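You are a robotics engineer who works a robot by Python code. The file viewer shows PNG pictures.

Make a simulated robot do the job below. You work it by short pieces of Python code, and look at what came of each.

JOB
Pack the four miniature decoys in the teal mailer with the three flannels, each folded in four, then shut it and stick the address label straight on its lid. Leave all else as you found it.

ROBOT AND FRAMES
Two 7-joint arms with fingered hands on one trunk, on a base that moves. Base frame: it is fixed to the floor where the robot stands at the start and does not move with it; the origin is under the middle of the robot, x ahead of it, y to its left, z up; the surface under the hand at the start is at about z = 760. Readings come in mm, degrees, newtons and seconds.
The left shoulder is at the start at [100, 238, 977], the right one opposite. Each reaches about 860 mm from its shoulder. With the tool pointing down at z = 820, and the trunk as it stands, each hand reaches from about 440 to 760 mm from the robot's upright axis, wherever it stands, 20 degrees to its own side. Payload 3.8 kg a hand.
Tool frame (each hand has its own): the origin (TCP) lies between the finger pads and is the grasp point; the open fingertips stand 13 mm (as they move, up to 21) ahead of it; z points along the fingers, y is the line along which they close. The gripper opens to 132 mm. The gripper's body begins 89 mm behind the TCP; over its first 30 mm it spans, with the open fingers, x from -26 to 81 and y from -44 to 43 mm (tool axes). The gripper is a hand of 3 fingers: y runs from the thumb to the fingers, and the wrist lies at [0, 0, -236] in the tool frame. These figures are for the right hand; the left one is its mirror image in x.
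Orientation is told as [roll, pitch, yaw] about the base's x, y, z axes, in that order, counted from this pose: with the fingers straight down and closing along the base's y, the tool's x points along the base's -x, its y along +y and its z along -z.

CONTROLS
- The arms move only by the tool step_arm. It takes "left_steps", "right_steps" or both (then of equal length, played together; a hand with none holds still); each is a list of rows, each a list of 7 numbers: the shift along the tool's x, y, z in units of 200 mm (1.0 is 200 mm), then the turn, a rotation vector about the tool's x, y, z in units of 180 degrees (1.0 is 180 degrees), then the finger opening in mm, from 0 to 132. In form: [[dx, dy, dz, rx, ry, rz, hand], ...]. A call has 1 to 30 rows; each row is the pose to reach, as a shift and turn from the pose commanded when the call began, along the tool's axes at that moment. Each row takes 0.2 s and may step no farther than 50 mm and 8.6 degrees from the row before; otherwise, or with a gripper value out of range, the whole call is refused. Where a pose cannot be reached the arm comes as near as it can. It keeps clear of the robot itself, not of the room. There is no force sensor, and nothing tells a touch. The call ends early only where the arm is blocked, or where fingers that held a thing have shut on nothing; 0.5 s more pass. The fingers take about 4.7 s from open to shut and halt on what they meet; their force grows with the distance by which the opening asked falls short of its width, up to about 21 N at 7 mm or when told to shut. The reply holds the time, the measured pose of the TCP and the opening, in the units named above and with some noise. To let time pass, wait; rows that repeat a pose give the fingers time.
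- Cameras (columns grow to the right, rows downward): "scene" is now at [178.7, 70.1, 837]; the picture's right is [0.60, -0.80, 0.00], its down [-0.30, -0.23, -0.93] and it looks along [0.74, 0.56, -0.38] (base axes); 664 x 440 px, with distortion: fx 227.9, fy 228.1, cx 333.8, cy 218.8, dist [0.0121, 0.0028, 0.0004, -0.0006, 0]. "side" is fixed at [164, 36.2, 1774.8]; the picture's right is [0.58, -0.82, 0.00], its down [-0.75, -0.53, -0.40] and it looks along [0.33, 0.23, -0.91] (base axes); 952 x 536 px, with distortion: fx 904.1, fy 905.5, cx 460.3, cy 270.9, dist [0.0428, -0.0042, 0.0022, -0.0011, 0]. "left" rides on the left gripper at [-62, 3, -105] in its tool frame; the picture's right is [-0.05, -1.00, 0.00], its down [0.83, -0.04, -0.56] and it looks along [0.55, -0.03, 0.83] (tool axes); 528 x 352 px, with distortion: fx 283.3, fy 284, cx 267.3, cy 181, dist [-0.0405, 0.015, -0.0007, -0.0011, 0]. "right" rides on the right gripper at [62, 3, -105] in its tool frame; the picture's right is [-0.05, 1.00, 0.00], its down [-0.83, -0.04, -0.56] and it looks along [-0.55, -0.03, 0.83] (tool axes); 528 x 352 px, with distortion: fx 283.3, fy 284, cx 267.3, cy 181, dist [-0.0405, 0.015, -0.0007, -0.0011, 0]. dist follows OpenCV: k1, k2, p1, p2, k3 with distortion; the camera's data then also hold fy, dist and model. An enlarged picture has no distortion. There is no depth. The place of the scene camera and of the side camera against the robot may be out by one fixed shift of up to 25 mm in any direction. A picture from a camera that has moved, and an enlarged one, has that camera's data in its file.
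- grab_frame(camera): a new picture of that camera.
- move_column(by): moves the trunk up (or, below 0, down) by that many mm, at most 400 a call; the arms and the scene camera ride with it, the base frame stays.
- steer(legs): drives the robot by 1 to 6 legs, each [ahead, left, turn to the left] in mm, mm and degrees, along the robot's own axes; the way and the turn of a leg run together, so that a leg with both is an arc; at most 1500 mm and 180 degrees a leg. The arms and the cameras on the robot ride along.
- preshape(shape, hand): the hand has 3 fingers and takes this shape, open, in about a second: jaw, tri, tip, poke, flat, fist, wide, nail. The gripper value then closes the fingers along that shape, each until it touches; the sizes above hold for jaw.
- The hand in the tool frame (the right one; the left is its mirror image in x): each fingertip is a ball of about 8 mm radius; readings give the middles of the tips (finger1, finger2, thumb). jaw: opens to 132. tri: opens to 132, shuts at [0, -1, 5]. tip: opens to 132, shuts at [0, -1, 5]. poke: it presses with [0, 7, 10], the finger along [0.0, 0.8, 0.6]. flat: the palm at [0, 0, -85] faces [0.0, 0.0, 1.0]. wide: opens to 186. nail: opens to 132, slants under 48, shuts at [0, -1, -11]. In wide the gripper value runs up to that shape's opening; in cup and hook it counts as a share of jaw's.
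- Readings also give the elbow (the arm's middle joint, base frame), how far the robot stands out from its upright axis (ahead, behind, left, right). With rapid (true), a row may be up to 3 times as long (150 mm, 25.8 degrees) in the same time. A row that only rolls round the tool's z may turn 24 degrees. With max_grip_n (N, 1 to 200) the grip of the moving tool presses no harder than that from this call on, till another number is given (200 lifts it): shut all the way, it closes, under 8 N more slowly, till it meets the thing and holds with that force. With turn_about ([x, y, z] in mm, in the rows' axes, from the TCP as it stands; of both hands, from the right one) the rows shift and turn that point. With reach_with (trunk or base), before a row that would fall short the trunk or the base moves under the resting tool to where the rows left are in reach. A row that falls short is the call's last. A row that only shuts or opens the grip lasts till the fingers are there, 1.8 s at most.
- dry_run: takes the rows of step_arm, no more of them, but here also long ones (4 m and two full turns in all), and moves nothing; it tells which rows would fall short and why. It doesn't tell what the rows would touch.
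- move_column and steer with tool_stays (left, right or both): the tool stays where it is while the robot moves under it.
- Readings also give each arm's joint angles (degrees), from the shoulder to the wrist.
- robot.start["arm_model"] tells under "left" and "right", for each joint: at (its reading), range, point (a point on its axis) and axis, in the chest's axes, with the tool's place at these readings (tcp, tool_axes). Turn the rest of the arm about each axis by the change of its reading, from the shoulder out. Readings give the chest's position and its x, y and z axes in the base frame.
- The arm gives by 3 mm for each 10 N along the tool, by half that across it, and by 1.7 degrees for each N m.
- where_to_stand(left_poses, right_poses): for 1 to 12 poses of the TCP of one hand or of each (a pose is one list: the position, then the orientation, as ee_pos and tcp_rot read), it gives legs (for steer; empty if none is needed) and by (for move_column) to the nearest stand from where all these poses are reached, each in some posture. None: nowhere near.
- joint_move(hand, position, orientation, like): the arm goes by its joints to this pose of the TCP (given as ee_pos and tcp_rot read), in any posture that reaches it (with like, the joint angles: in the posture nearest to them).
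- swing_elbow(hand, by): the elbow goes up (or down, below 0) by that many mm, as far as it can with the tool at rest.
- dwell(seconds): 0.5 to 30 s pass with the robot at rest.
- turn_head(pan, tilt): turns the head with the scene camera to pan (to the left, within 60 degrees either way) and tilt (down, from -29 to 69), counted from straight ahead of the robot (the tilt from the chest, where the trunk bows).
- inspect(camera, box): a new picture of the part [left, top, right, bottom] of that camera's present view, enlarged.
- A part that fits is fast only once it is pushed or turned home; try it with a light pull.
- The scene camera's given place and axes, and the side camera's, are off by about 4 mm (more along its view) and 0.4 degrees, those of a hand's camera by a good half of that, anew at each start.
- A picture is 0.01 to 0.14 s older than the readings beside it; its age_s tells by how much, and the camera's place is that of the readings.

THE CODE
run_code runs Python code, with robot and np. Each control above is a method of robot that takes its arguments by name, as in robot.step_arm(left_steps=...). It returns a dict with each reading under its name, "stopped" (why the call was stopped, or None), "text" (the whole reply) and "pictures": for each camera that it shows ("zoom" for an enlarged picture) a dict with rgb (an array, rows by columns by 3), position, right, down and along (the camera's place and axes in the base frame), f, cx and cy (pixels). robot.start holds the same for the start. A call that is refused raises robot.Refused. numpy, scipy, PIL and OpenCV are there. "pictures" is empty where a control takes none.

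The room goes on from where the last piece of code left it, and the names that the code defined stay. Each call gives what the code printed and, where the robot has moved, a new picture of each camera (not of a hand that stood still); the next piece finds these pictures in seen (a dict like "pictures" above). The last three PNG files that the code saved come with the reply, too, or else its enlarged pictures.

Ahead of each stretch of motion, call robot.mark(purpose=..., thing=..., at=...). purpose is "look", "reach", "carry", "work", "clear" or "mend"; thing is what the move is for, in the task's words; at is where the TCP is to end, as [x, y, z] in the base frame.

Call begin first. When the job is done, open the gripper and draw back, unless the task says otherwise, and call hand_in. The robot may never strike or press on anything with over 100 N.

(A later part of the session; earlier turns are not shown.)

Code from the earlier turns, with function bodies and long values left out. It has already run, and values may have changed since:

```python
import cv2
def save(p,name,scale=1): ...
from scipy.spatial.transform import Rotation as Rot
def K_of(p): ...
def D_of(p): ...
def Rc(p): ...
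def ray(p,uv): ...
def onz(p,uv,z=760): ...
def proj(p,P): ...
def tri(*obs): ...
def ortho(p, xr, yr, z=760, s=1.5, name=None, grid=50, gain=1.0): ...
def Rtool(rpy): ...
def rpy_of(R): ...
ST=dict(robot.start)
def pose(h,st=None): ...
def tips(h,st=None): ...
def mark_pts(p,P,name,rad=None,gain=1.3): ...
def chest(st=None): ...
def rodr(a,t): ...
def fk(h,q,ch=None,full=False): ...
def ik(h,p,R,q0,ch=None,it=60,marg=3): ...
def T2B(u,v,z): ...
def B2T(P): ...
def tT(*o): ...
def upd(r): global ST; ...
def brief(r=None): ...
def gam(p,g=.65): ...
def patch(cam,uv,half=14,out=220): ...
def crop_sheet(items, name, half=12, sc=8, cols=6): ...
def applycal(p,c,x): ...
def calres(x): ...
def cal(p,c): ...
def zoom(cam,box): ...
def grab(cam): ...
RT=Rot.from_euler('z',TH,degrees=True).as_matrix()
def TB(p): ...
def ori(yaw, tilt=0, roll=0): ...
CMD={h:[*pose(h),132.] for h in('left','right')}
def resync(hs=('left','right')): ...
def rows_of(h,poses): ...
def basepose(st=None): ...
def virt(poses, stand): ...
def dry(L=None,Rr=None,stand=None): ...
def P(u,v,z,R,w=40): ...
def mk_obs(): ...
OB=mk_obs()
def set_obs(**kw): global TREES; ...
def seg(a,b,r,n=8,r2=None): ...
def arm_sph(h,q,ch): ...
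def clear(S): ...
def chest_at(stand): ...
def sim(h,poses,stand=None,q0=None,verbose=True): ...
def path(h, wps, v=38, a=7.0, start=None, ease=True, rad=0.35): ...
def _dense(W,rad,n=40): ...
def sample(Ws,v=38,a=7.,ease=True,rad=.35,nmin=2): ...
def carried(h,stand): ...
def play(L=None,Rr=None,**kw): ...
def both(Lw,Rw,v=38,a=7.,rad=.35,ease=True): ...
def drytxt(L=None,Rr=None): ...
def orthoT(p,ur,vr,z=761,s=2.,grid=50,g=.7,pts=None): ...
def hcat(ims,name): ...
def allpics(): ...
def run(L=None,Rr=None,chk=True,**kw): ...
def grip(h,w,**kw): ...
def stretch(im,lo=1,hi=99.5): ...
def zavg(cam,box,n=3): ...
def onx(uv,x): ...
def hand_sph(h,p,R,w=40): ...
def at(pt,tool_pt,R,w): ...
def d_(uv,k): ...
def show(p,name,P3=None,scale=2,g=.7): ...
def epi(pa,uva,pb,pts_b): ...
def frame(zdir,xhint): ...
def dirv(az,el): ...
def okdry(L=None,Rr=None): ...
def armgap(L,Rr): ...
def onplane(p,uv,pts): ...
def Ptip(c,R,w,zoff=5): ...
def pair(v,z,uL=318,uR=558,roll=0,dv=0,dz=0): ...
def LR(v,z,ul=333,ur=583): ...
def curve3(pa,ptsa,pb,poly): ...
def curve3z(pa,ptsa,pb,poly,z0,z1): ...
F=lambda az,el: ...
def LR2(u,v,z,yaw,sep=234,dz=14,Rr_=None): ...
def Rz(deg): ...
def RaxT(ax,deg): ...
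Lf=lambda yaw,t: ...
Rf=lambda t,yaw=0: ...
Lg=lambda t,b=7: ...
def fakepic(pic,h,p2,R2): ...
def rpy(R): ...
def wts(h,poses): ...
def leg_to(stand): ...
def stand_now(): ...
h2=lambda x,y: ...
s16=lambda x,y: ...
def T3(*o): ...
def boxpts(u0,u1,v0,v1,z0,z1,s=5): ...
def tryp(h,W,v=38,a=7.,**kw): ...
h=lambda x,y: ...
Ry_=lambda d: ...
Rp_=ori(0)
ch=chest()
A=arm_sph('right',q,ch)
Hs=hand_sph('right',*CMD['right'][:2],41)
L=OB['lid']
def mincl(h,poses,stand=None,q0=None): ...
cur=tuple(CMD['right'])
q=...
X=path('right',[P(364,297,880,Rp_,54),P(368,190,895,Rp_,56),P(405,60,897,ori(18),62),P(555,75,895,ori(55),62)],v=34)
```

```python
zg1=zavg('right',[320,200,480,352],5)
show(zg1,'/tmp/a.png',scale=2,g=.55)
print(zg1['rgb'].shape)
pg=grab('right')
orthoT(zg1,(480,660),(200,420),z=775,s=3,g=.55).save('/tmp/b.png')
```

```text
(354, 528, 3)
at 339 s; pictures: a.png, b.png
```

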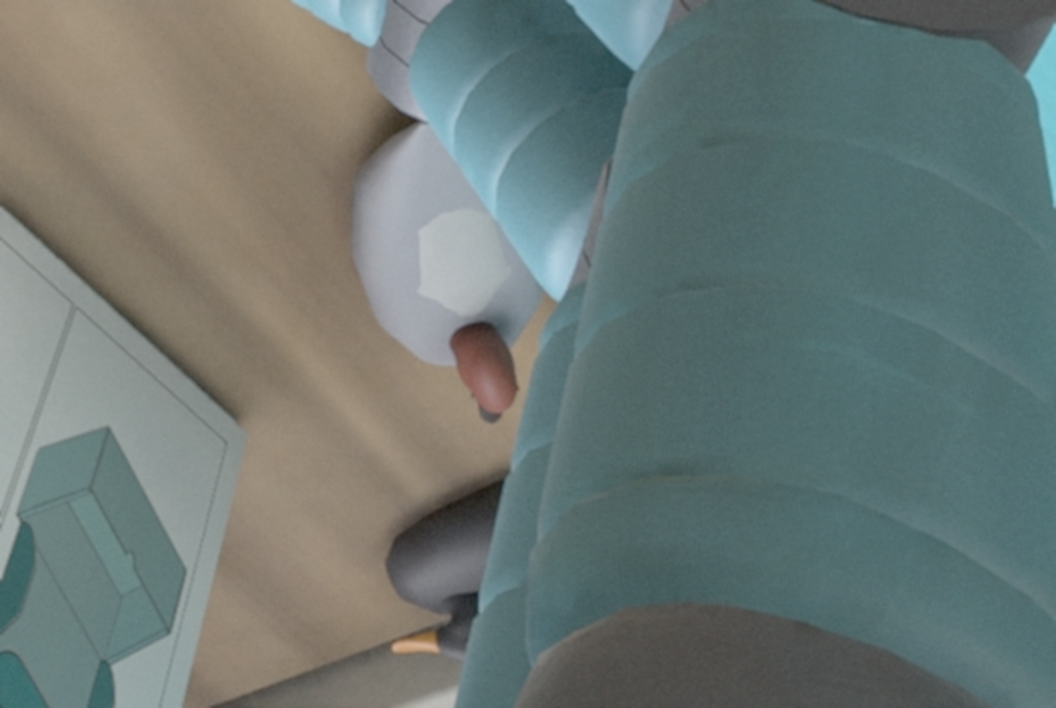

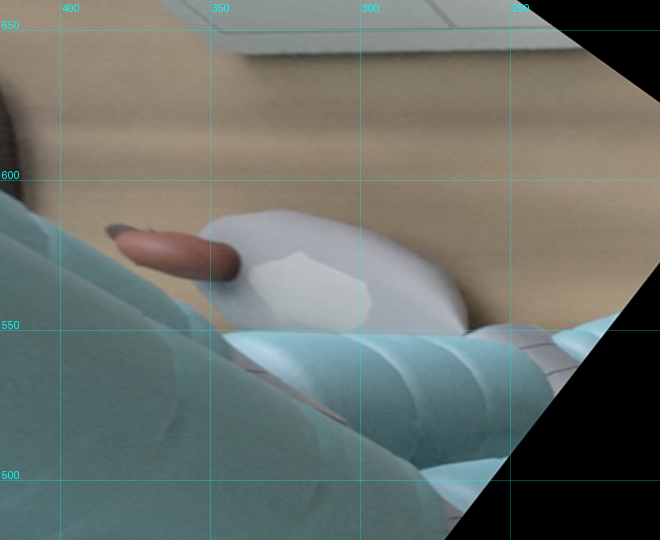

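```python
hh=lambda x,y:((x+.5)/2-.5,(y+.5)/2-.5)
print('bill',B2T(onz(zg1,hh(490,420),788)).round(0),'headtop',B2T(onz(zg1,hh(490,385),803)).round(0),'back',B2T(onz(zg1,hh(463,262),785)).round(0))
print('black breast',B2T(onz(zg1,hh(390,562),772)).round(0),'black bill',B2T(onz(zg1,hh(393,647),790)).round(0))
cur=tuple(CMD['right'])
for st in [None,(42,45,30),(42,55,33),(42,60,35)]:
  for tilt in (0,6,10):
    Rg=ori(70,tilt)
    W=[P(560,200,870,Rg,62),P(564,300,835,Rg,62),P(565,312,774,Rg,62)]
    X=path('right',W)
    q0=None if st is None else mincl('right',[cur]*3,st)[0]
    q,em,c,e=mincl('right',X,st,q0); print(st,tilt,len(X),'err %.1f'%em,q.round(0),c,e)
    R0_=ori(0,0,-10)
    W=[P(564,305,850,Rg,41),P(560,200,890,Rg,41),P(545,55,897,ori(50),41),P(410,50,897,ori(15),41),P(385,170,895,R0_,41),P(410,246,885,R0_,41),P(419,246,804,R0_,41)]
    X2=path('right',W,start=X[-1]); q,em,c,e=mincl('right',X2,st,q); print('     back',len(X2),'err %.1f'%em,q.round(0),c,e)
```

```text
bill [580. 362. 788.] headtop [570. 326. 803.] back [560. 303. 785.]
black breast [641. 438. 772.] black bill [653. 451. 790.]
None 0 9 err 0.3 [ 96.   4. -70.  26.  77. -79. -95.] {'hbox': (24, 7), 'hlid': (19, 1), 'alid': (-13, 8)} [ 416.   60. 1072.]
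     back 22 err 0.2 [ 91.  18. -74.  80.  77. -96.  14.] {'hbox': (-7, 21), 'hlid': (5, 21), 'alid': (-5, 0)} [ 463.   -8. 1064.]
None 6 9 err 0.1 [ 92.  13. -69.  45.  74. -76. -86.] {'hbox': (22, 7), 'hlid': (18, 1), 'alid': (7, 8)} [ 448.   15. 1060.]
     back 22 err 0.2 [ 91.  18. -74.  80.  77. -96.  14.] {'hbox': (-7, 21), 'hlid': (5, 21), 'alid': (6, 21)} [ 463.   -8. 1064.]
None 10 9 err 0.1 [ 89.  17. -69.  53.  72. -73. -82.] {'hbox': (21, 7), 'hlid': (17, 1), 'alid': (9, 8)} [ 459.   -7. 1054.]
     back 22 err 0.2 [ 91.  18. -74.  80.  77. -96.  14.] {'hbox': (-7, 21), 'hlid': (5, 21), 'alid': (6, 21)} [ 463.   -8. 1063.]
(42, 45, 30) 0 9 err 0.1 [ 89.  22. -69.  53.  76. -82. -81.] {'hbox': (24, 7), 'hlid': (19, 1), 'alid': (17, 8)} [ 480.   30. 1061.]
     back 22 err 0.2 [ 88.  28. -73.  91.  77. -96.  21.] {'hbox': (-7, 21), 'hlid': (5, 21), 'alid': (-4, 20)} [ 4.96e+02 -1.00e+00  1.06e+03]
(42, 45, 30) 6 9 err 0.3 [ 86.  27. -68.  63.  72. -77. -77.] {'hbox': (22, 7), 'hlid': (18, 1), 'alid': (23, 8)} [ 493.   -0. 1053.]
     back 22 err 0.2 [ 87.  28. -73.  91.  77. -96.  21.] {'hbox': (-7, 21), 'hlid': (5, 21), 'alid': (-4, 20)} [ 4.96e+02 -1.00e+00  1.06e+03]
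(42, 45, 30) 10 9 err 0.2 [ 84.  30. -68.  69.  70. -74. -74.] {'hbox': (21, 7), 'hlid': (17, 1), 'alid': (22, 8)} [ 499.  -18. 1048.]
     back 22 err 0.2 [ 87.  28. -73.  91.  77. -96.  21.] {'hbox': (-7, 21), 'hlid': (5, 21), 'alid': (-4, 20)} [ 4.96e+02 -1.00e+00  1.06e+03]
(42, 55, 33) 0 9 err 0.3 [ 86.  29. -69.  62.  75. -82. -77.] {'hbox': (24, 7), 'hlid': (19, 1), 'alid': (26, 8)} [ 502.   23. 1058.]
     back 22 err 0.2 [ 85.  33. -72.  97.  77. -97.  23.] {'hbox': (-7, 21), 'hlid': (5, 21), 'alid': (-8, 21)} [ 511.    3. 1058.]
(42, 55, 33) 6 9 err 0.2 [ 83.  34. -67.  71.  72. -78. -73.] {'hbox': (22, 7), 'hlid': (18, 1), 'alid': (28, 8)} [ 511.   -4. 1052.]
     back 22 err 0.2 [ 85.  33. -72.  97.  77. -97.  23.] {'hbox': (-7, 21), 'hlid': (5, 21), 'alid': (-8, 21)} [ 511.    3. 1058.]
(42, 55, 33) 10 9 err 0.2 [ 82.  36. -67.  76.  69. -74. -71.] {'hbox': (21, 7), 'hlid': (17, 1), 'alid': (27, 8)} [ 515.  -21. 1047.]
     back 22 err 0.2 [ 85.  33. -72.  97.  77. -97.  23.] {'hbox': (-7, 21), 'hlid': (5, 21), 'alid': (-8, 21)} [ 511.    3. 1058.]
(42, 60, 35) 0 9 err 0.3 [ 84.  34. -68.  67.  75. -83. -75.] {'hbox': (24, 7), 'hlid': (19, 1), 'alid': (30, 8)} [ 513.   21. 1056.]
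     back 22 err 0.2 [ 84.  36. -71. 100.  77. -97.  25.] {'hbox': (-7, 21), 'hlid': (5, 21), 'alid': (-11, 21)} [ 519.    6. 1057.]
(42, 60, 35) 6 9 err 0.2 [ 82.  38. -67.  75.  72. -78. -71.] {'hbox': (22, 7), 'hlid': (18, 1), 'alid': (31, 8)} [ 521.   -5. 1051.]
     back 22 err 0.2 [ 84.  36. -71. 100.  77. -97.  25.] {'hbox': (-7, 21), 'hlid': (5, 21), 'alid': (-11, 21)} [ 519.    6. 1057.]
(42, 60, 35) 10 9 err 0.2 [ 80.  40. -66.  80.  69. -74. -69.] {'hbox': (21, 7), 'hlid': (17, 1), 'alid': (30, 8)} [ 524.  -22. 1047.]
     back 22 err 0.2 [ 84.  36. -71. 100.  77. -97.  25.] {'hbox': (-7, 21), 'hlid': (5, 21), 'alid': (-11, 21)} [ 519.    6. 1057.]
at 339 s; pictures: none, as the robot has not moved
```

```python
def go(h,X,need=10,**kw):
    q,em,c,e=mincl(h,X); print(len(X),'ik %.1f'%em,c,'elb',e)
    bad={k:v for k,v in c.items() if v[0]<(need.get(k,10) if isinstance(need,dict) else need)}
    if bad: print('NOT RUN',bad); return None
    return run(X,None,**kw) if h=='left' else run(None,X,**kw)
Rg=ori(70,8,2)
X=path('right',[P(572,160,885,ori(66,5,1),62),P(566,255,855,Rg,62)],v=30)
r=go('right',X)
if r:
    zg2=zavg('right',[150,150,400,330],4); show(zg2,'/tmp/a.png',scale=2,g=.55)
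```

```text
8 ik 0.2 {'hbox': (39, 7), 'hlid': (25, 1)} elb [ 495.  -70. 1090.]
right ikerr 0.2 head 292 qend [ 91.  31. -65.  73.  78. -83. -78.] {'hbox': (39, 7), 'hlid': (25, 1)}
right at [566.4 254.8 855. ] err [ 0.4 -0.2  0. ] ang 0.1 w 61.4 q [92, 31, -65, 72, 78, -83, -78] elb [ 495.  -71. 1091.]
at 341 s; pictures: scene, right, side, a.png
```

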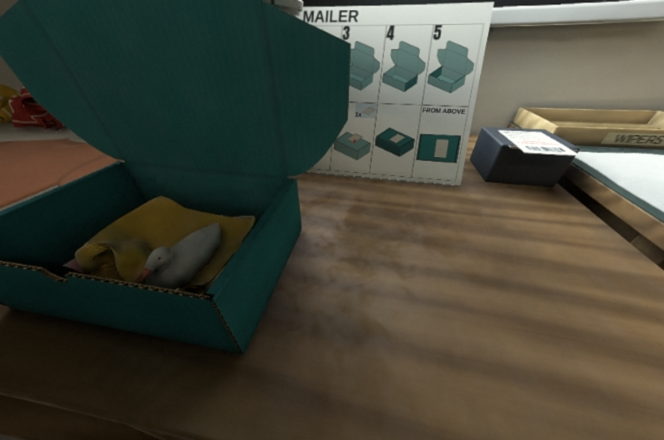

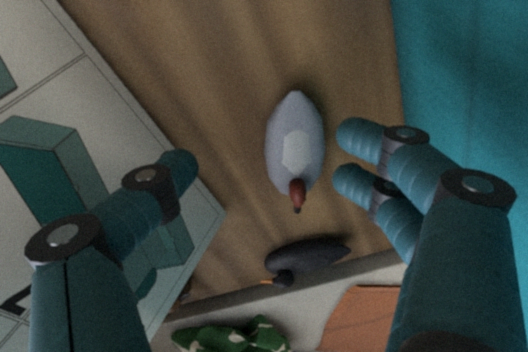

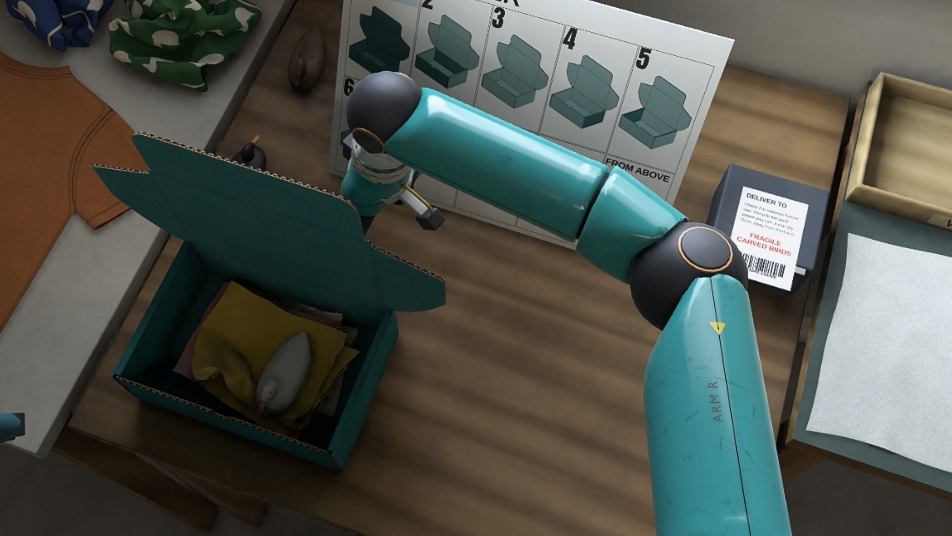

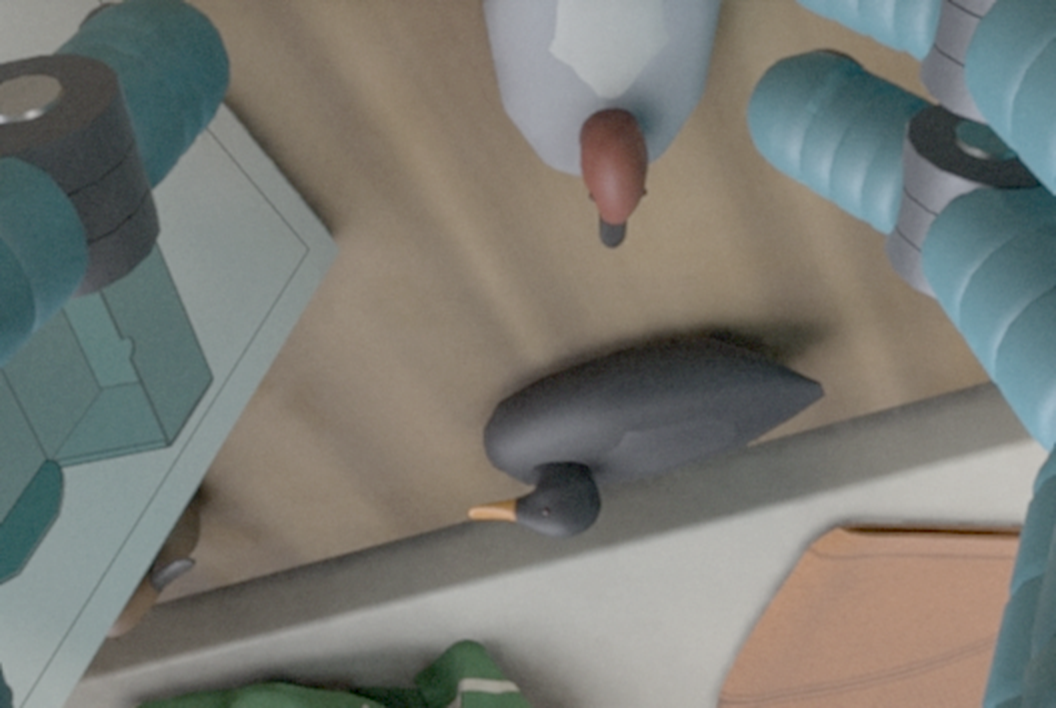

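```python
zg3=zavg('right',[230,75,370,225],5); show(zg3,'/tmp/a.png',scale=2,g=.55)
print('bill',T3((zg1,hh(490,420)),(zg2,hh(612,246))),'eyeR',T3((zg1,hh(518,389)),(zg2,hh(645,192))),'eyeL',T3((zg1,hh(473,396)),(zg2,hh(591,196))))
print('black bill',T3((zg1,hh(393,647)),(zg2,hh(469,514))),'base',T3((zg1,hh(438,640)),(zg2,hh(516,510))))
zb=zavg('side',[215,120,295,185],3); zwb=zavg('side',[160,270,370,450],4)
show(zwb,'/tmp/b.png',scale=1,g=.55)
zsc=zavg('scene',[40,180,280,320],4); show(zsc,'/tmp/c.png',scale=1.5,g=.55)
```

```text
bill (array([580.9, 366.9, 785.2]), [0.0, 0.0]) eyeR (array([566.9, 342.5, 795.7]), [0.2, 0.2]) eyeL (array([577.6, 340.5, 794.2]), [0.2, 0.2])
black bill (array([654.8, 456.5, 787.8]), [0.5, 0.5]) base (array([640.1, 456.4, 790.3]), [0.6, 0.6])
at 341 s; pictures: a.png, b.png, c.png
```

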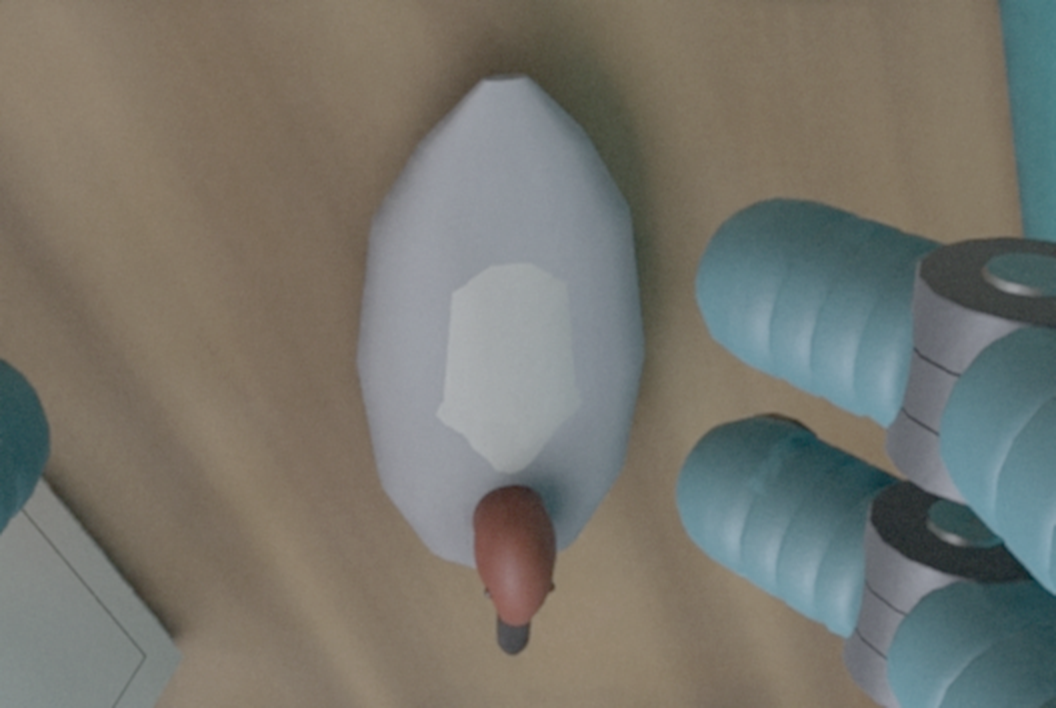

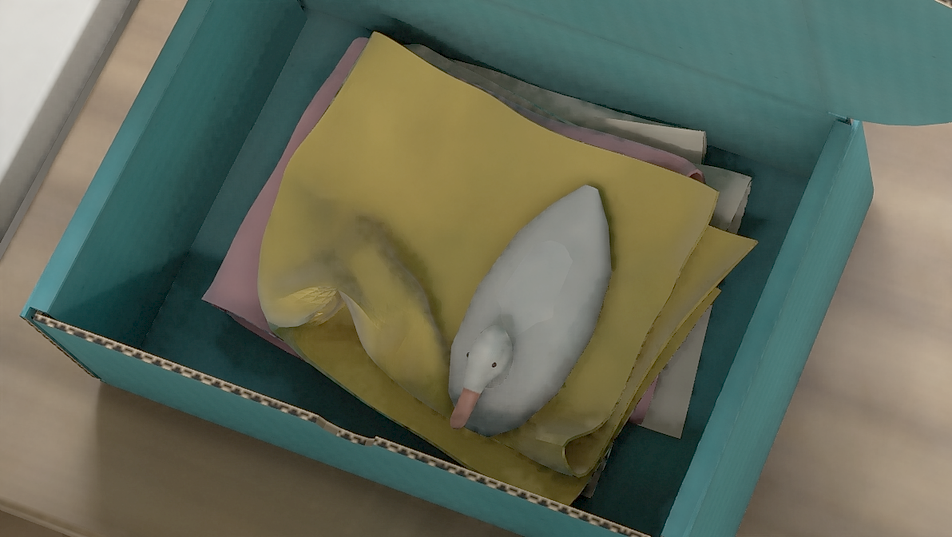

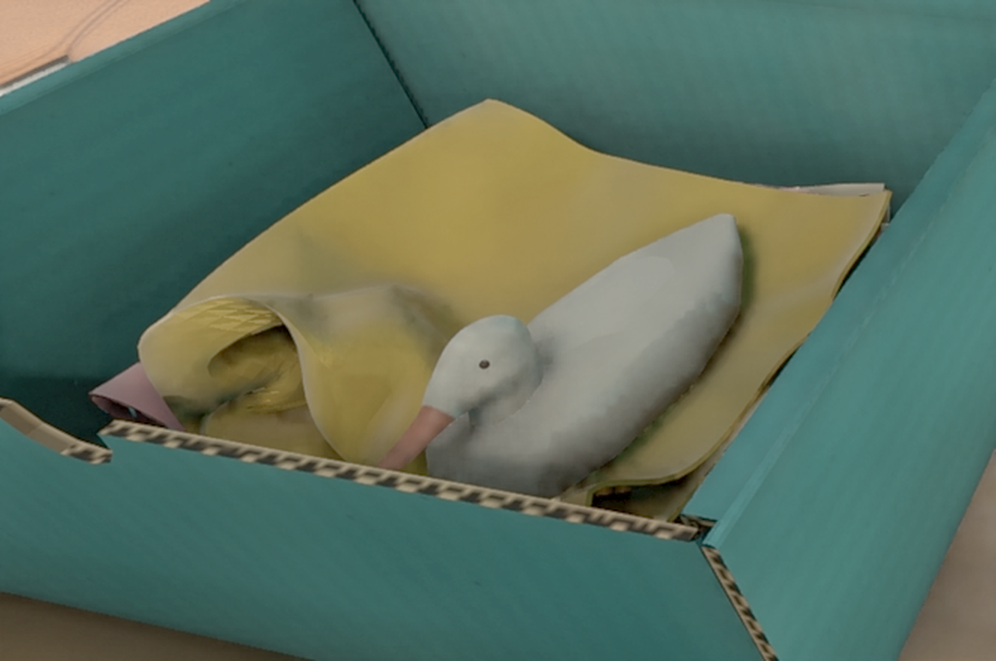

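```python
h15=lambda x,y:((x+.5)/1.5-.5,(y+.5)/1.5-.5)
print('white bill',T3((zwb,(456,427)),(zsc,h15(388,468))),'eye',T3((zwb,(494,364)),(zsc,h15(485,364))),'tail',T3((zwb,(590,187)),(zsc,h15(725,215))))
V=[(372,215),(630,205),(358,362),(645,355),(384,488),(622,470),(432,552),(562,548)]
Q=np.array([B2T(onz(zg3,hh(*a),771)) for a in V]); print(Q.round(1))
for i in range(0,8,2): print((Q[i]+Q[i+1])[:2]/2, np.linalg.norm(Q[i]-Q[i+1]))
print('tail',B2T(onz(zg3,hh(505,77),782)).round(1),'bill',B2T(onz(zg3,hh(513,654),785.5)).round(1))
print('black: tail',B2T(onz(zg2,hh(822,390),783)).round(1),'breast',B2T(onz(zg2,hh(485,435),772)).round(1),'eye',B2T(onz(zg2,hh(547,511),797)).round(1))
```

```text
white bill (array([324.8, 295.2, 809.1]), [0.5, 0.5]) eye (array([349.3, 290.6, 815.4]), [0.2, 0.2]) tail (array([429.9, 292.5, 793.3]), [0.2, 0.2])
[[572.4 279.1 771. ]
 [535.6 293.4 771. ]
 [584.9 303.4 771. ]
 [540.7 321.8 771. ]
 [591.5 330.9 771. ]
 [550.9 344.7 771. ]
 [589.3 349.5 771. ]
 [566.5 358.8 771. ]]
[553.99295238 286.23677854] 39.42590806468324
[562.81503604 312.5854728 ] 47.9169057488757
[571.21026125 337.81225995] 42.82607855843105
[577.90401296 354.1526525 ] 24.58976156801537
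tail [546.3 261.2 782. ] bill [580.9 367.1 785.5]
black: tail [548.5 448.3 783. ] breast [644.3 444.4 772. ] eye [629.1 449.9 797. ]
at 341 s; pictures: none, as the robot has not moved
```

```python
for tilt,roll in((8,2),(10,2),(10,3),(12,3)):
    Rg=ori(72,tilt,roll)
    W=[Ptip([564,312,815],Rg,64),Ptip([566.5,323.5,770],Rg,64)]
    X=path('right',W,v=18); print(tilt,roll,mincl('right',X))
    p,R,w=X[-1]; print([B2T(p+R@np.array(t)).round(1) for t in([12,31,5],[-12,31,5],[0,-32,4])])
print(dry(None,X)['text'][:200])
```

```text
8 2 (array([ 91.6805301 ,  11.90733131, -68.06699168,  42.09747281,
        75.94872382, -73.57934514, -90.87735605]), np.float64(0.17947134042263985), {'hbox': (24, 5), 'hlid': (24, 4), 'hcard': (37, 7), 'alid': (8, 7)}, array([ 445.,   19., 1061.]))
[array([533.3, 321.6, 769.4]), array([540.7, 344.2, 772.7]), array([597. , 313.6, 769.9])]
10 2 (array([ 90.45010427,  14.11710183, -67.8919178 ,  46.62651211,
        74.93419204, -72.05580205, -88.88981874]), np.float64(0.14462274357342286), {'hbox': (23, 5), 'hlid': (23, 3), 'hcard': (37, 7), 'alid': (11, 7)}, array([ 452.,    7., 1057.]))
[array([533.3, 321.7, 769. ]), array([540.6, 344.1, 773.1]), array([597. , 313.6, 769.9])]
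10 3 (array([ 90.39939481,  13.97315789, -67.37126663,  45.63555027,
        75.84769346, -72.12325565, -90.18588692]), np.float64(0.15023220077661478), {'hbox': (24, 5), 'hlid': (24, 3), 'hcard': (37, 7), 'alid': (12, 7)}, array([ 451.,    8., 1057.]))
[array([533.3, 321.6, 769.5]), array([540.6, 344. , 773.7]), array([597. , 313.7, 769.3])]
12 3 (array([ 89.202904  ,  15.95630616, -67.17629942,  49.67334449,
        74.83835614, -70.5227718 , -88.4861235 ]), np.float64(0.11997023552580945), {'hbox': (23, 5), 'hlid': (23, 3), 'hcard': (37, 7), 'alid': (14, 7)}, array([ 457.,   -4., 1053.]))
[array([533.3, 321.6, 769.1]), array([540.6, 343.9, 774.1]), array([597. , 313.7, 769.3])]
every row is in reach
right fingertips at the last pose, as now bent (base frame): [[424.0, 449.0, 770.0], [425.0, 472.0, 775.0], [504.0, 457.0, 769.0]]
at 341 s; pictures: scene, side
```

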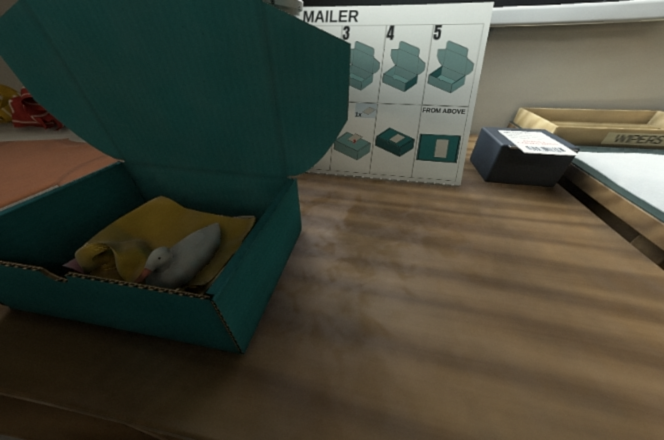

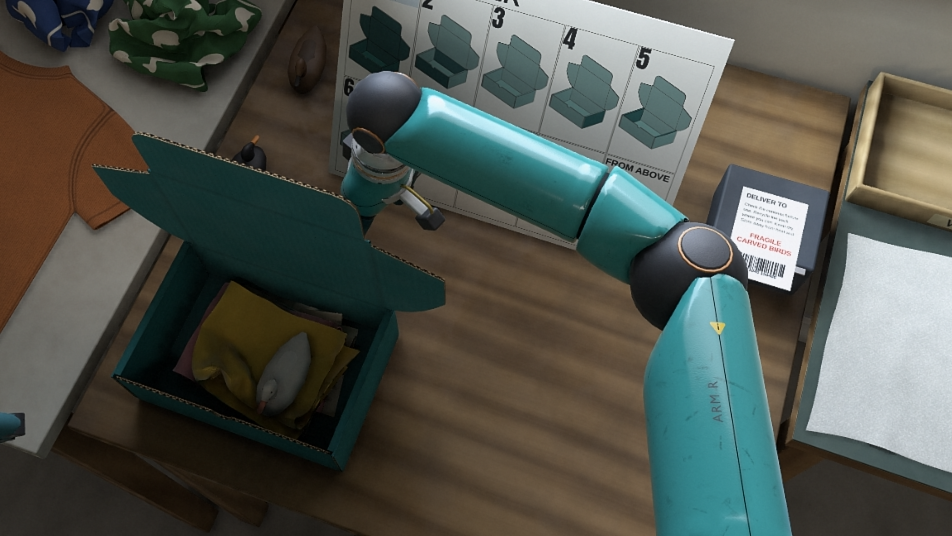

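```python
Rg=ori(72,9,2.5)
W=[Ptip([564,312,815],Rg,64),Ptip([566.3,323,769],Rg,64)]
X=path('right',W,v=18)
r=go('right',X,need=8)
print([B2T(t).round(1) for t in tips('right')])
z=zavg('right',[130,50,430,290],3); show(z,'/tmp/a.png',scale=2,g=.55)
```

```text
8 ik 0.2 {'hbox': (24, 5), 'hlid': (24, 3), 'hcard': (37, 7), 'alid': (10, 7)} elb [ 448.   13. 1058.]
right ikerr 0.2 head 220 qend [ 91.  13. -68.  44.  76. -73. -90.] {'hbox': (24, 5), 'hlid': (24, 3), 'hcard': (37, 7), 'alid': (10, 7)}
right at [566.6 322.  774.7] err [ 0.3 -0.2  0.8] ang 0.3 w 63.0 q [91, 12, -67, 43, 75, -74, -91] elb [ 446.   15. 1057.]
[array([526.1, 323.2, 769.9]), array([531.1, 346.5, 772.7]), array([605.8, 311. , 769.2])]
at 343 s; pictures: scene, right, side, a.png
```

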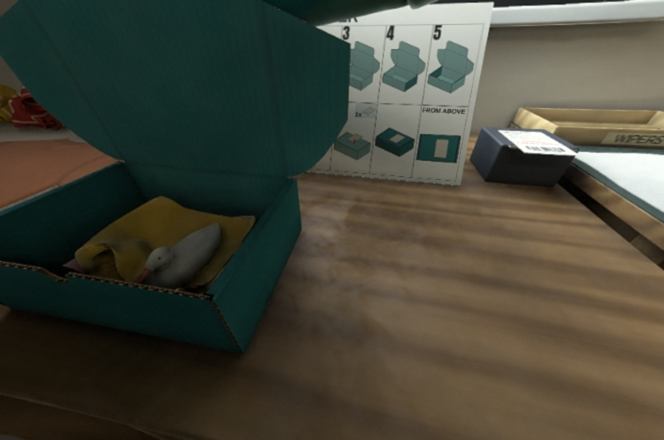

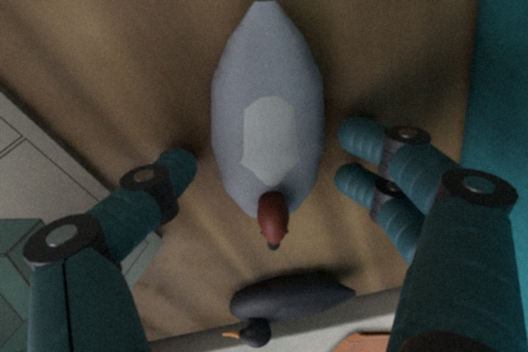

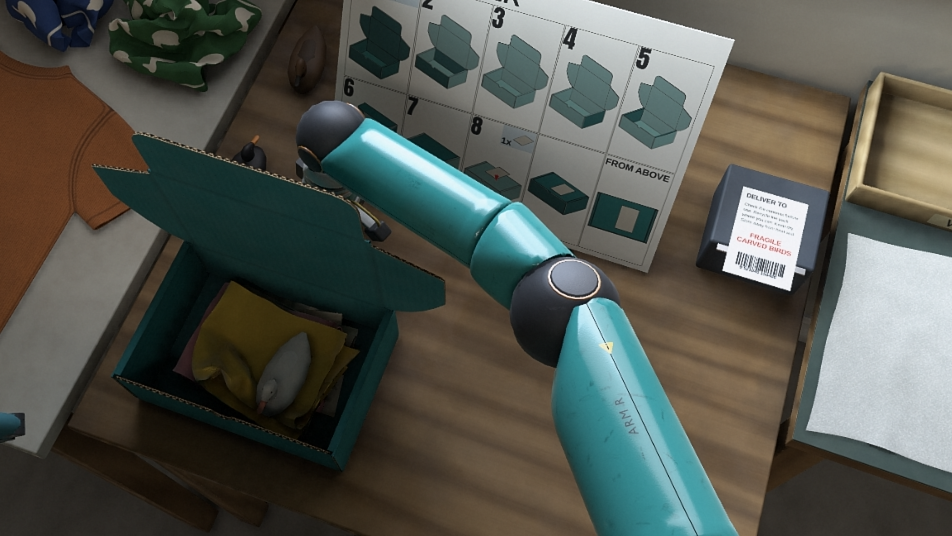

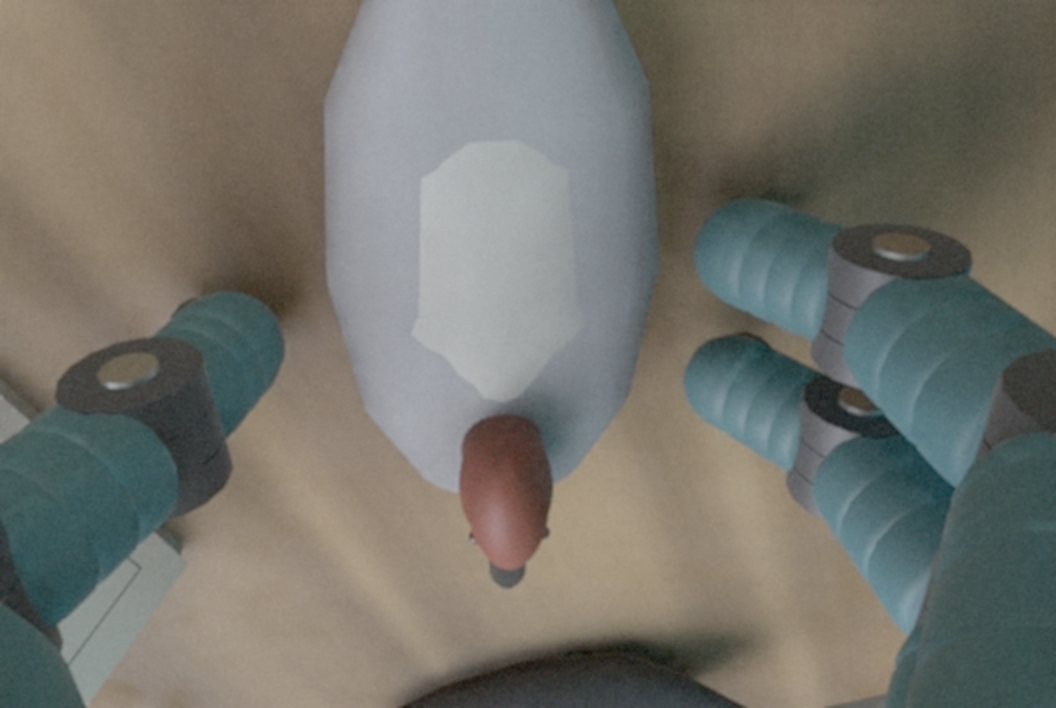

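```python
grip('right',0,max_grip_n=20)
p0=B2T(CMD['right'][0])
X=[(TB(p0+[0,-.25*max(d-9,0),d]),Rg,0) for d in (2,5,9,15,22,30)]
robot.mark(purpose='carry',thing='grey miniature decoy',at=TB([422,255,808]).tolist())
play(None,X)
print(ST['right_fingertips'])
zg4=grab('right'); show(zg4,'/tmp/a.png',scale=2,g=.55)
```

```text
right grip 40.6 [[11.7, 29.9, 5.1], [-11.7, 25.2, 4.5], [0.1, -29.2, 2.3]] err [0.3 0.3 1.2] t 345.1 None
right at [567.1 316.6 804.4] err [ 0.8 -0.3  0.5] ang 0.3 w 37.8 q [92, 16, -66, 50, 75, -76, -88] elb [ 4.600e+02 -1.000e+00  1.068e+03]
[[11.7, 29.9, 5.1], [-12.0, 24.4, 4.5], [0.1, -27.7, 3.6]]
at 347 s; pictures: scene, right, side, a.png
```

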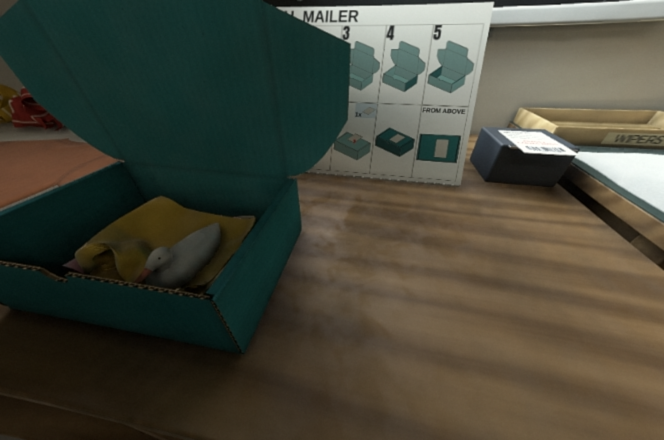

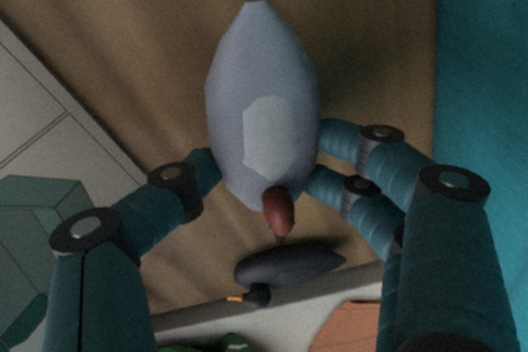

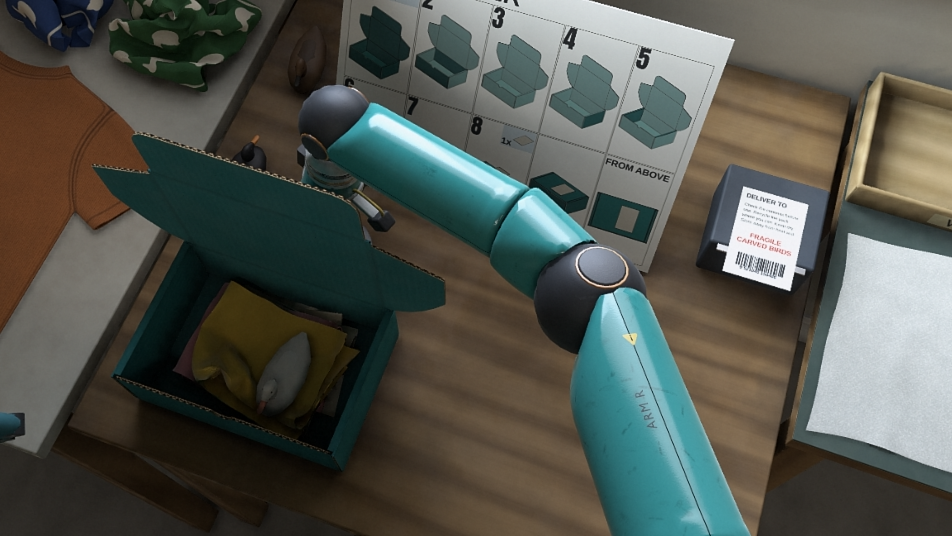

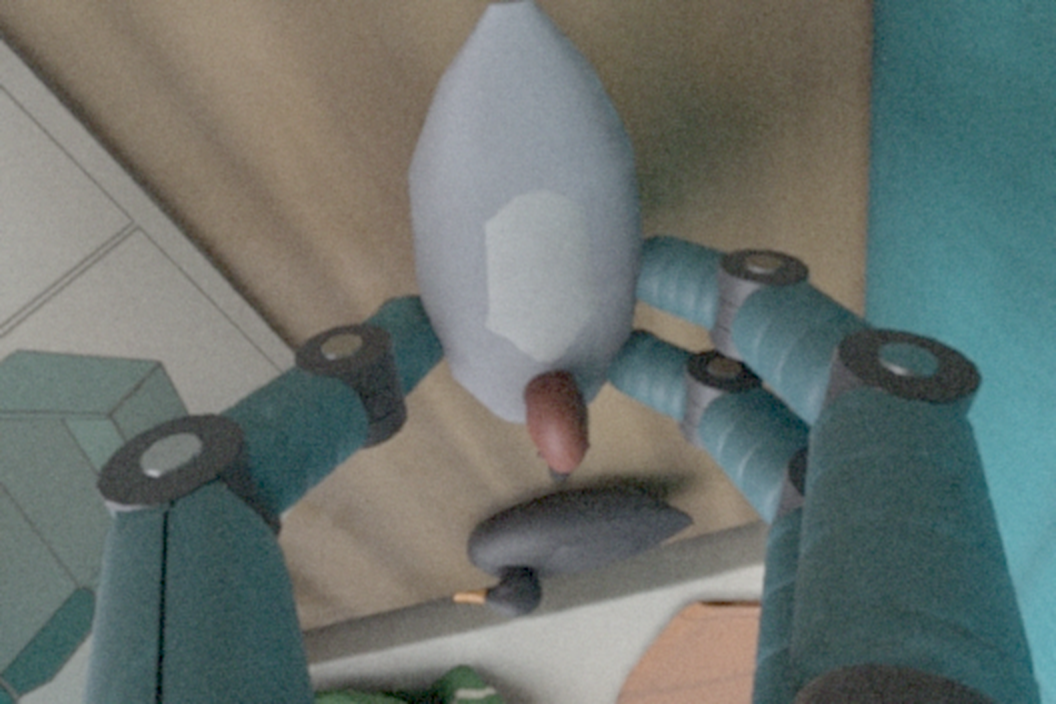

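```python
import time
za=zavg('right',[100,0,460,240],3); time.sleep(2); zb_=zavg('right',[100,0,460,240],3)
d=np.abs(cv2.GaussianBlur(za['rgb'].astype(float),(5,5),1)-cv2.GaussianBlur(zb_['rgb'].astype(float),(5,5),1)).max()
r=upd(robot.grab_frame(camera='right')); print('diff',d,ST['t'],ST['right_grip_width'],ST['right_fingertips'])
show(zb_,'/tmp/a.png',scale=2,g=.55)
```

```text
diff 8.339281058598388 346.7 37.8 [[11.7, 29.9, 5.1], [-12.0, 24.4, 4.5], [0.1, -27.7, 3.6]]
at 347 s; pictures: a.png
```

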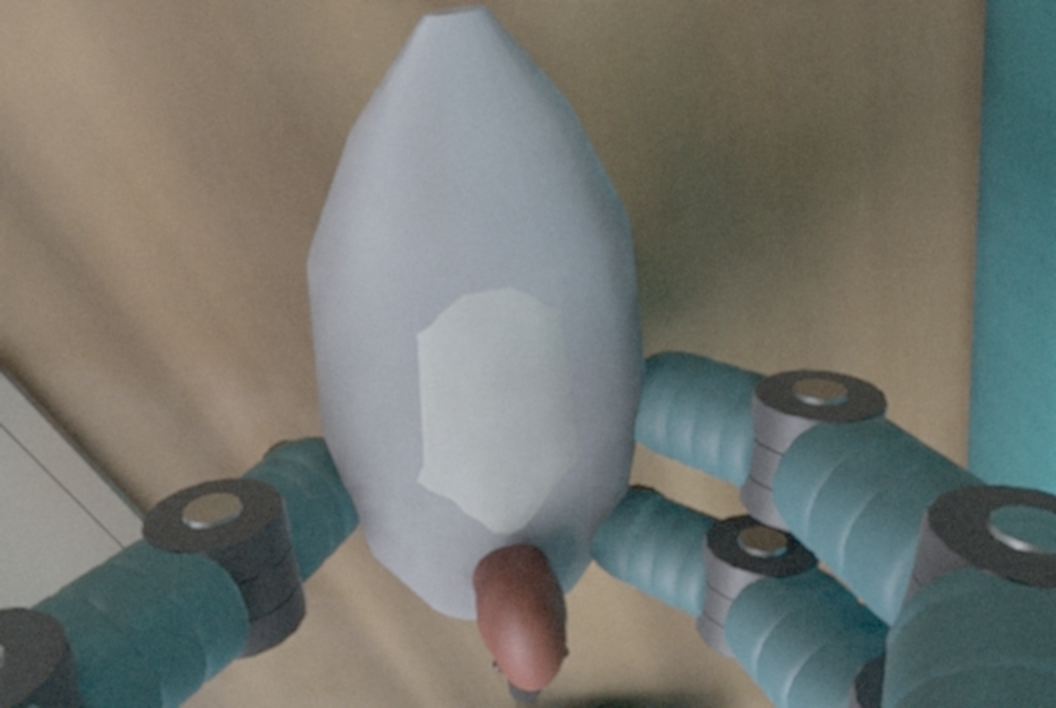

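```python
from scipy.optimize import least_squares
A3=[(510,472),(438,412),(452,293),(578,403),(567,283),(487,592),(553,587)]
B3=[(500,400),(413,333),(421,180),(585,322),(566,167),(472,538),(547,532)]
M=[]
for a,b in zip(A3,B3):
    X_,e=tri((zg3,hh(*a)),(z,hh(*b))); M.append(X_); print(B2T(X_).round(1),e)
M=[onz(z,hh(*b),785 if i<5 else 795) for i,b in enumerate(B3)]+[onz(zg3,hh(484,79),782),onz(zg3,hh(527,76),782)]
M=np.array(M)
C3=np.array([hh(*c) for c in[(503,533),(418,482),(417,336),(575,460),(560,312),(495,665),(567,652),(425,17),(485,8)]])
c0=TB([562.8,312.6,771]); Rd=RT@Rz(71.7)   # decoy frame: x to head, z up
Md=(M-c0)@Rd; print(Md.round(1))
def res(x): return (proj(zb_,Md@(Rd@Rot.from_rotvec(x[3:]).as_matrix()).T+c0+x[:3])-C3).ravel()
s=least_squares(res,[0,0,30,0,0,0]); print(s.x[:3].round(1),np.degrees(s.x[3:]).round(1),np.abs(s.fun).max())
pH,RH=pose('right'); cD=c0+s.x[:3]; RD=Rd@Rot.from_rotvec(s.x[3:]).as_matrix()
inh=((cD-pH)@RH, RH.T@RD); print('in hand',inh[0].round(1)); print('tips in decoy frame',((tips('right')-cD)@RD).round(1))
```

```text
[569.5 336.3 771.2] [0.3, 0.3]
[575.2 313.8 777.1] [0.3, 0.3]
[564.  290.1 781.4] [0.6, 0.6]
[563.8 434.6 636.5] [0.6, 0.6]
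[547.2 288.5 792.4] [0.4, 0.4]
[578.7 344.8 790.1] [0.1, 0.1]
[568.1 350.3 788.4] [0.2, 0.2]
[[ 11.3   0.4  14. ]
 [ -1.6 -10.6  14. ]
 [-23.4  -7.7  14. ]
 [ -1.8  11.8  14. ]
 [-24.    8.7  14. ]
 [ 29.3  -4.8  24. ]
 [ 28.9   6.3  24. ]
 [-54.   -3.3  11. ]
 [-53.8   2.5  11. ]]
[ 3.3 -6.1 28.1] [-8.3  3.3  2. ] 3.928663060457268
in hand [11.7 -0.9  3.4]
tips in decoy frame [[  1.   30.6   4.2]
 [ 23.8  23.7   8.8]
 [ 10.9 -26.9  -2.7]]
at 347 s; pictures: none, as the robot has not moved
```

```python
from scipy.spatial import cKDTree
def duckpts():
    # decoy frame: x to the head, origin at the widest station on the widest line
    st=[(-55,3,8,13),(-42,13,-3,13),(-27,19.7,-11,14),(0,24,-11,15),(26,21.4,-11,14),(43,12,-9,10),(48,5,-4,5)]
    st=np.array(st,float); pts=[]
    for s in np.arange(-55,48.1,2.5):
        w,lo,hi=[np.interp(s,st[:,0],st[:,k]) for k in(1,2,3)]
        for a in np.linspace(0,2*np.pi,40,endpoint=False):
            c,sn=np.cos(a),np.sin(a); pts.append([s,w*np.sign(c)*abs(c)**.8,(lo+hi)/2+(hi-lo)/2*np.sign(sn)*abs(sn)**.8])
    for a in np.linspace(0,2*np.pi,14):
        for b in np.linspace(-1.5,1.5,8): pts.append([29+13*np.cos(a)*np.cos(b),7*np.sin(a)*np.cos(b),24+11*np.sin(b)])
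    for s in np.linspace(42,58,6): pts.append([s,0,np.interp(s,[42,58],[22,15])])
    return np.array(pts)
DP=duckpts()
def duckT(c,az,pitch=0,roll=0): return DP@(Rz(az)@Rot.from_euler('y',-pitch,degrees=True).as_matrix()@Rot.from_euler('x',roll,degrees=True).as_matrix()).T+np.array(c)
Wt=duckT([381,293.5,785.5],178.5,6); print(Wt[Wt[:,0].argmax()],Wt[Wt[:,0].argmin()])
tW=cKDTree(Wt@RT.T)
def evalp(x,w=46,verbose=False):
    p=TB(x[:3]);R=ori(*x[3:6])
    S=hand_sph('right',p,R,w); c=clear(S)
    hw=(tW.query(S[:,:3])[0]-S[:,3]).min()
    Rd_=R@inh[1]; D=DP@Rd_.T+p+R@inh[0]
    db=TREES['box'].query(D)[0].min(); dw=tW.query(D)[0].min()
    DT=D@RT; db=min(db,472-DT[:,0].max(),DT[:,1].min()-203.5)
    q,e=ik('right',p,R,qq,chh,marg=1); al=clear(arm_sph('right',q,chh))['lid']
    tl=np.degrees(np.arccos(Rd_[2,2]))
    o=dict(hbox=c['box'],hlid=c['lid'],hw=hw,db=db,dw=dw,alid=al,tl=tl,base=(p+R@inh[0])[2]-11,e=e)
    if verbose: print(np.round(x,1),{k:round(float(v),1) for k,v in o.items()},B2T(p+R@inh[0]).round(0))
    return o
qq=np.array([91,18,-74,80,77,-96,14.]);chh=chest()
for x in([427,260,812,25,10,0],[427,260,812,25,12,-4],[425,262,812,15,12,-4],[428,258,812,35,12,0],[424,260,814,25,14,-3]): evalp(np.array(x,float),verbose=True)
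def cost(x):
    o=evalp(x)
    f=lambda v,t:max(0,t-v)**2
    return f(o['hbox'],6)*2+f(o['hlid'],10)+f(o['hw'],3)+f(o['db'],6)+f(o['dw'],3)*.5+f(o['alid'],10)+.03*o['tl']**2+.15*max(0,o['base']-790)**2+o['e']
from scipy.optimize import minimize
for x0 in([427,260,812,25,10,0],[425,262,812,5,12,-4],[428,258,812,40,12,0]):
    s=minimize(cost,x0,method='Powell',options=dict(maxfev=500,xtol=.2,ftol=.01)); print(round(s.fun,1)); evalp(s.x,verbose=True)
```

```text
[437.05877727 293.20493577 792.58188237] [324.904886   294.96890226 806.4804793 ]
[427. 260. 812.  25.  10.   0.] {'hbox': -0.9, 'hlid': 19.2, 'hw': 0.1, 'db': 3.1, 'dw': 6.0, 'alid': 32.3, 'tl': 11.1, 'base': 795.6, 'e': 0.0} [417. 255. 807.]
[427. 260. 812.  25.  12.  -4.] {'hbox': 1.9, 'hlid': 23.5, 'hw': -2.2, 'db': 3.2, 'dw': 5.4, 'alid': 39.3, 'tl': 14.8, 'base': 795.3, 'e': 0.2} [418. 254. 806.]
[425. 262. 812.  15.  12.  -4.] {'hbox': 2.3, 'hlid': 26.3, 'hw': -2.2, 'db': 1.9, 'dw': 2.6, 'alid': 39.2, 'tl': 14.8, 'base': 795.3, 'e': 0.1} [415. 258. 806.]
[428. 258. 812.  35.  12.   0.] {'hbox': -0.5, 'hlid': 12.9, 'hw': 0.9, 'db': 6.9, 'dw': 6.7, 'alid': 37.9, 'tl': 10.9, 'base': 795.2, 'e': 0.0} [420. 251. 806.]
[424. 260. 814.  25.  14.  -3.] {'hbox': 1.4, 'hlid': 26.9, 'hw': -0.5, 'db': 6.5, 'dw': 6.1, 'alid': 47.1, 'tl': 13.8, 'base': 796.9, 'e': 0.0} [415. 255. 808.]
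5.4
[428.6 270.3 812.1  34.1  12.6   5.8] {'hbox': 5.9, 'hlid': 9.8, 'hw': 2.3, 'db': 6.0, 'dw': 2.9, 'alid': 29.5, 'tl': 5.2, 'base': 795.2, 'e': 0.1} [420. 264. 806.]
0.0
[416.3 350.1 807.   10.4  12.3  11.1] {'hbox': 38.2, 'hlid': 29.0, 'hw': 6.5, 'db': 9.8, 'dw': 8.4, 'alid': 33.5, 'tl': 0.0, 'base': 790.0, 'e': 0.0} [406. 348. 801.]
4.6
[414.4 269.6 812.1  46.5  15.6  12.4] {'hbox': 5.9, 'hlid': 10.5, 'hw': 2.8, 'db': 13.7, 'dw': 1.5, 'alid': 31.3, 'tl': 3.5, 'base': 794.5, 'e': 0.1} [407. 262. 805.]
at 347 s; pictures: none, as the robot has not moved
```

```python
evalp(np.array([424,266,812,36,13,5.]),verbose=True)
Rq=ori(36,13,5)
def duckcl(X,inh):
    o={}
    for i,(p,R,w) in enumerate(X):
        D=(DP@(R@inh[1]).T+p+R@inh[0])[::3]
        for k,t in TREES.items():
            v=t.query(D)[0].min()
            if v<o.get(k,(1e9,))[0]: o[k]=(round(v),i)
    return {k:v for k,v in o.items() if v[0]<40}
Wa=[P(568,220,812,Rg,0),P(560,45,812,ori(58,10,3),0),P(440,35,812,ori(42,12,4),0),P(405,105,815,Rq,0)]
Xa=path('right',Wa,v=30)
Wb=[P(398,125,878,Rq,0),P(400,200,884,Rq,0),P(418,263,878,Rq,0),P(424,266,826,Rq,0)]
Xb=path('right',Wb,v=24,start=Xa[-1])
f=lambda X:[(p,R,42) for p,R,w in X]
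q,em,c,e=mincl('right',f(Xa)); print(len(Xa),em,c,duckcl(Xa,inh))
print(mincl('right',f(Xb),q0=q),len(Xb),duckcl(Xb,inh))
```

```text
[424. 266. 812.  36.  13.   5.] {'hbox': 3.6, 'hlid': 13.5, 'hw': 1.1, 'db': 11.7, 'dw': 3.0, 'alid': 36.0, 'tl': 6.0, 'base': 795.0, 'e': 0.1} [416. 259. 806.]
17 0.1535842370131021 {'hbox': (28, 0), 'hlid': (28, 5), 'alid': (31, 0)} {}
(array([ 82.00321789,  25.94250834, -65.45169024, 101.34039283,
        57.77580032, -88.61844237, -15.56919262]), np.float64(0.08676538970951642), {'hbox': (10, 11), 'hlid': (14, 11), 'alid': (38, 11)}, array([ 476.,  -68., 1030.])) 12 {'box': (12, 11), 'lid': (15, 10)}
at 347 s; pictures: none, as the robot has not moved
```

```python
r=run(None,Xa,chk=False)
print(ST['right_grip_width'],ST['right_fingertips'])
zc=zavg('right',[100,0,460,240],2); show(zc,'/tmp/a.png',scale=2,g=.55)
```

```text
right at [404.5 105.2 815. ] err [-0.5  0.2  0. ] ang 0.3 w 37.8 q [68, 50, -64, 133, 55, -89, -10] elb [ 481. -221. 1024.]
37.8 [[11.7, 29.9, 5.1], [-12.0, 24.4, 4.5], [0.1, -27.7, 3.6]]
at 351 s; pictures: scene, right, side, a.png
```

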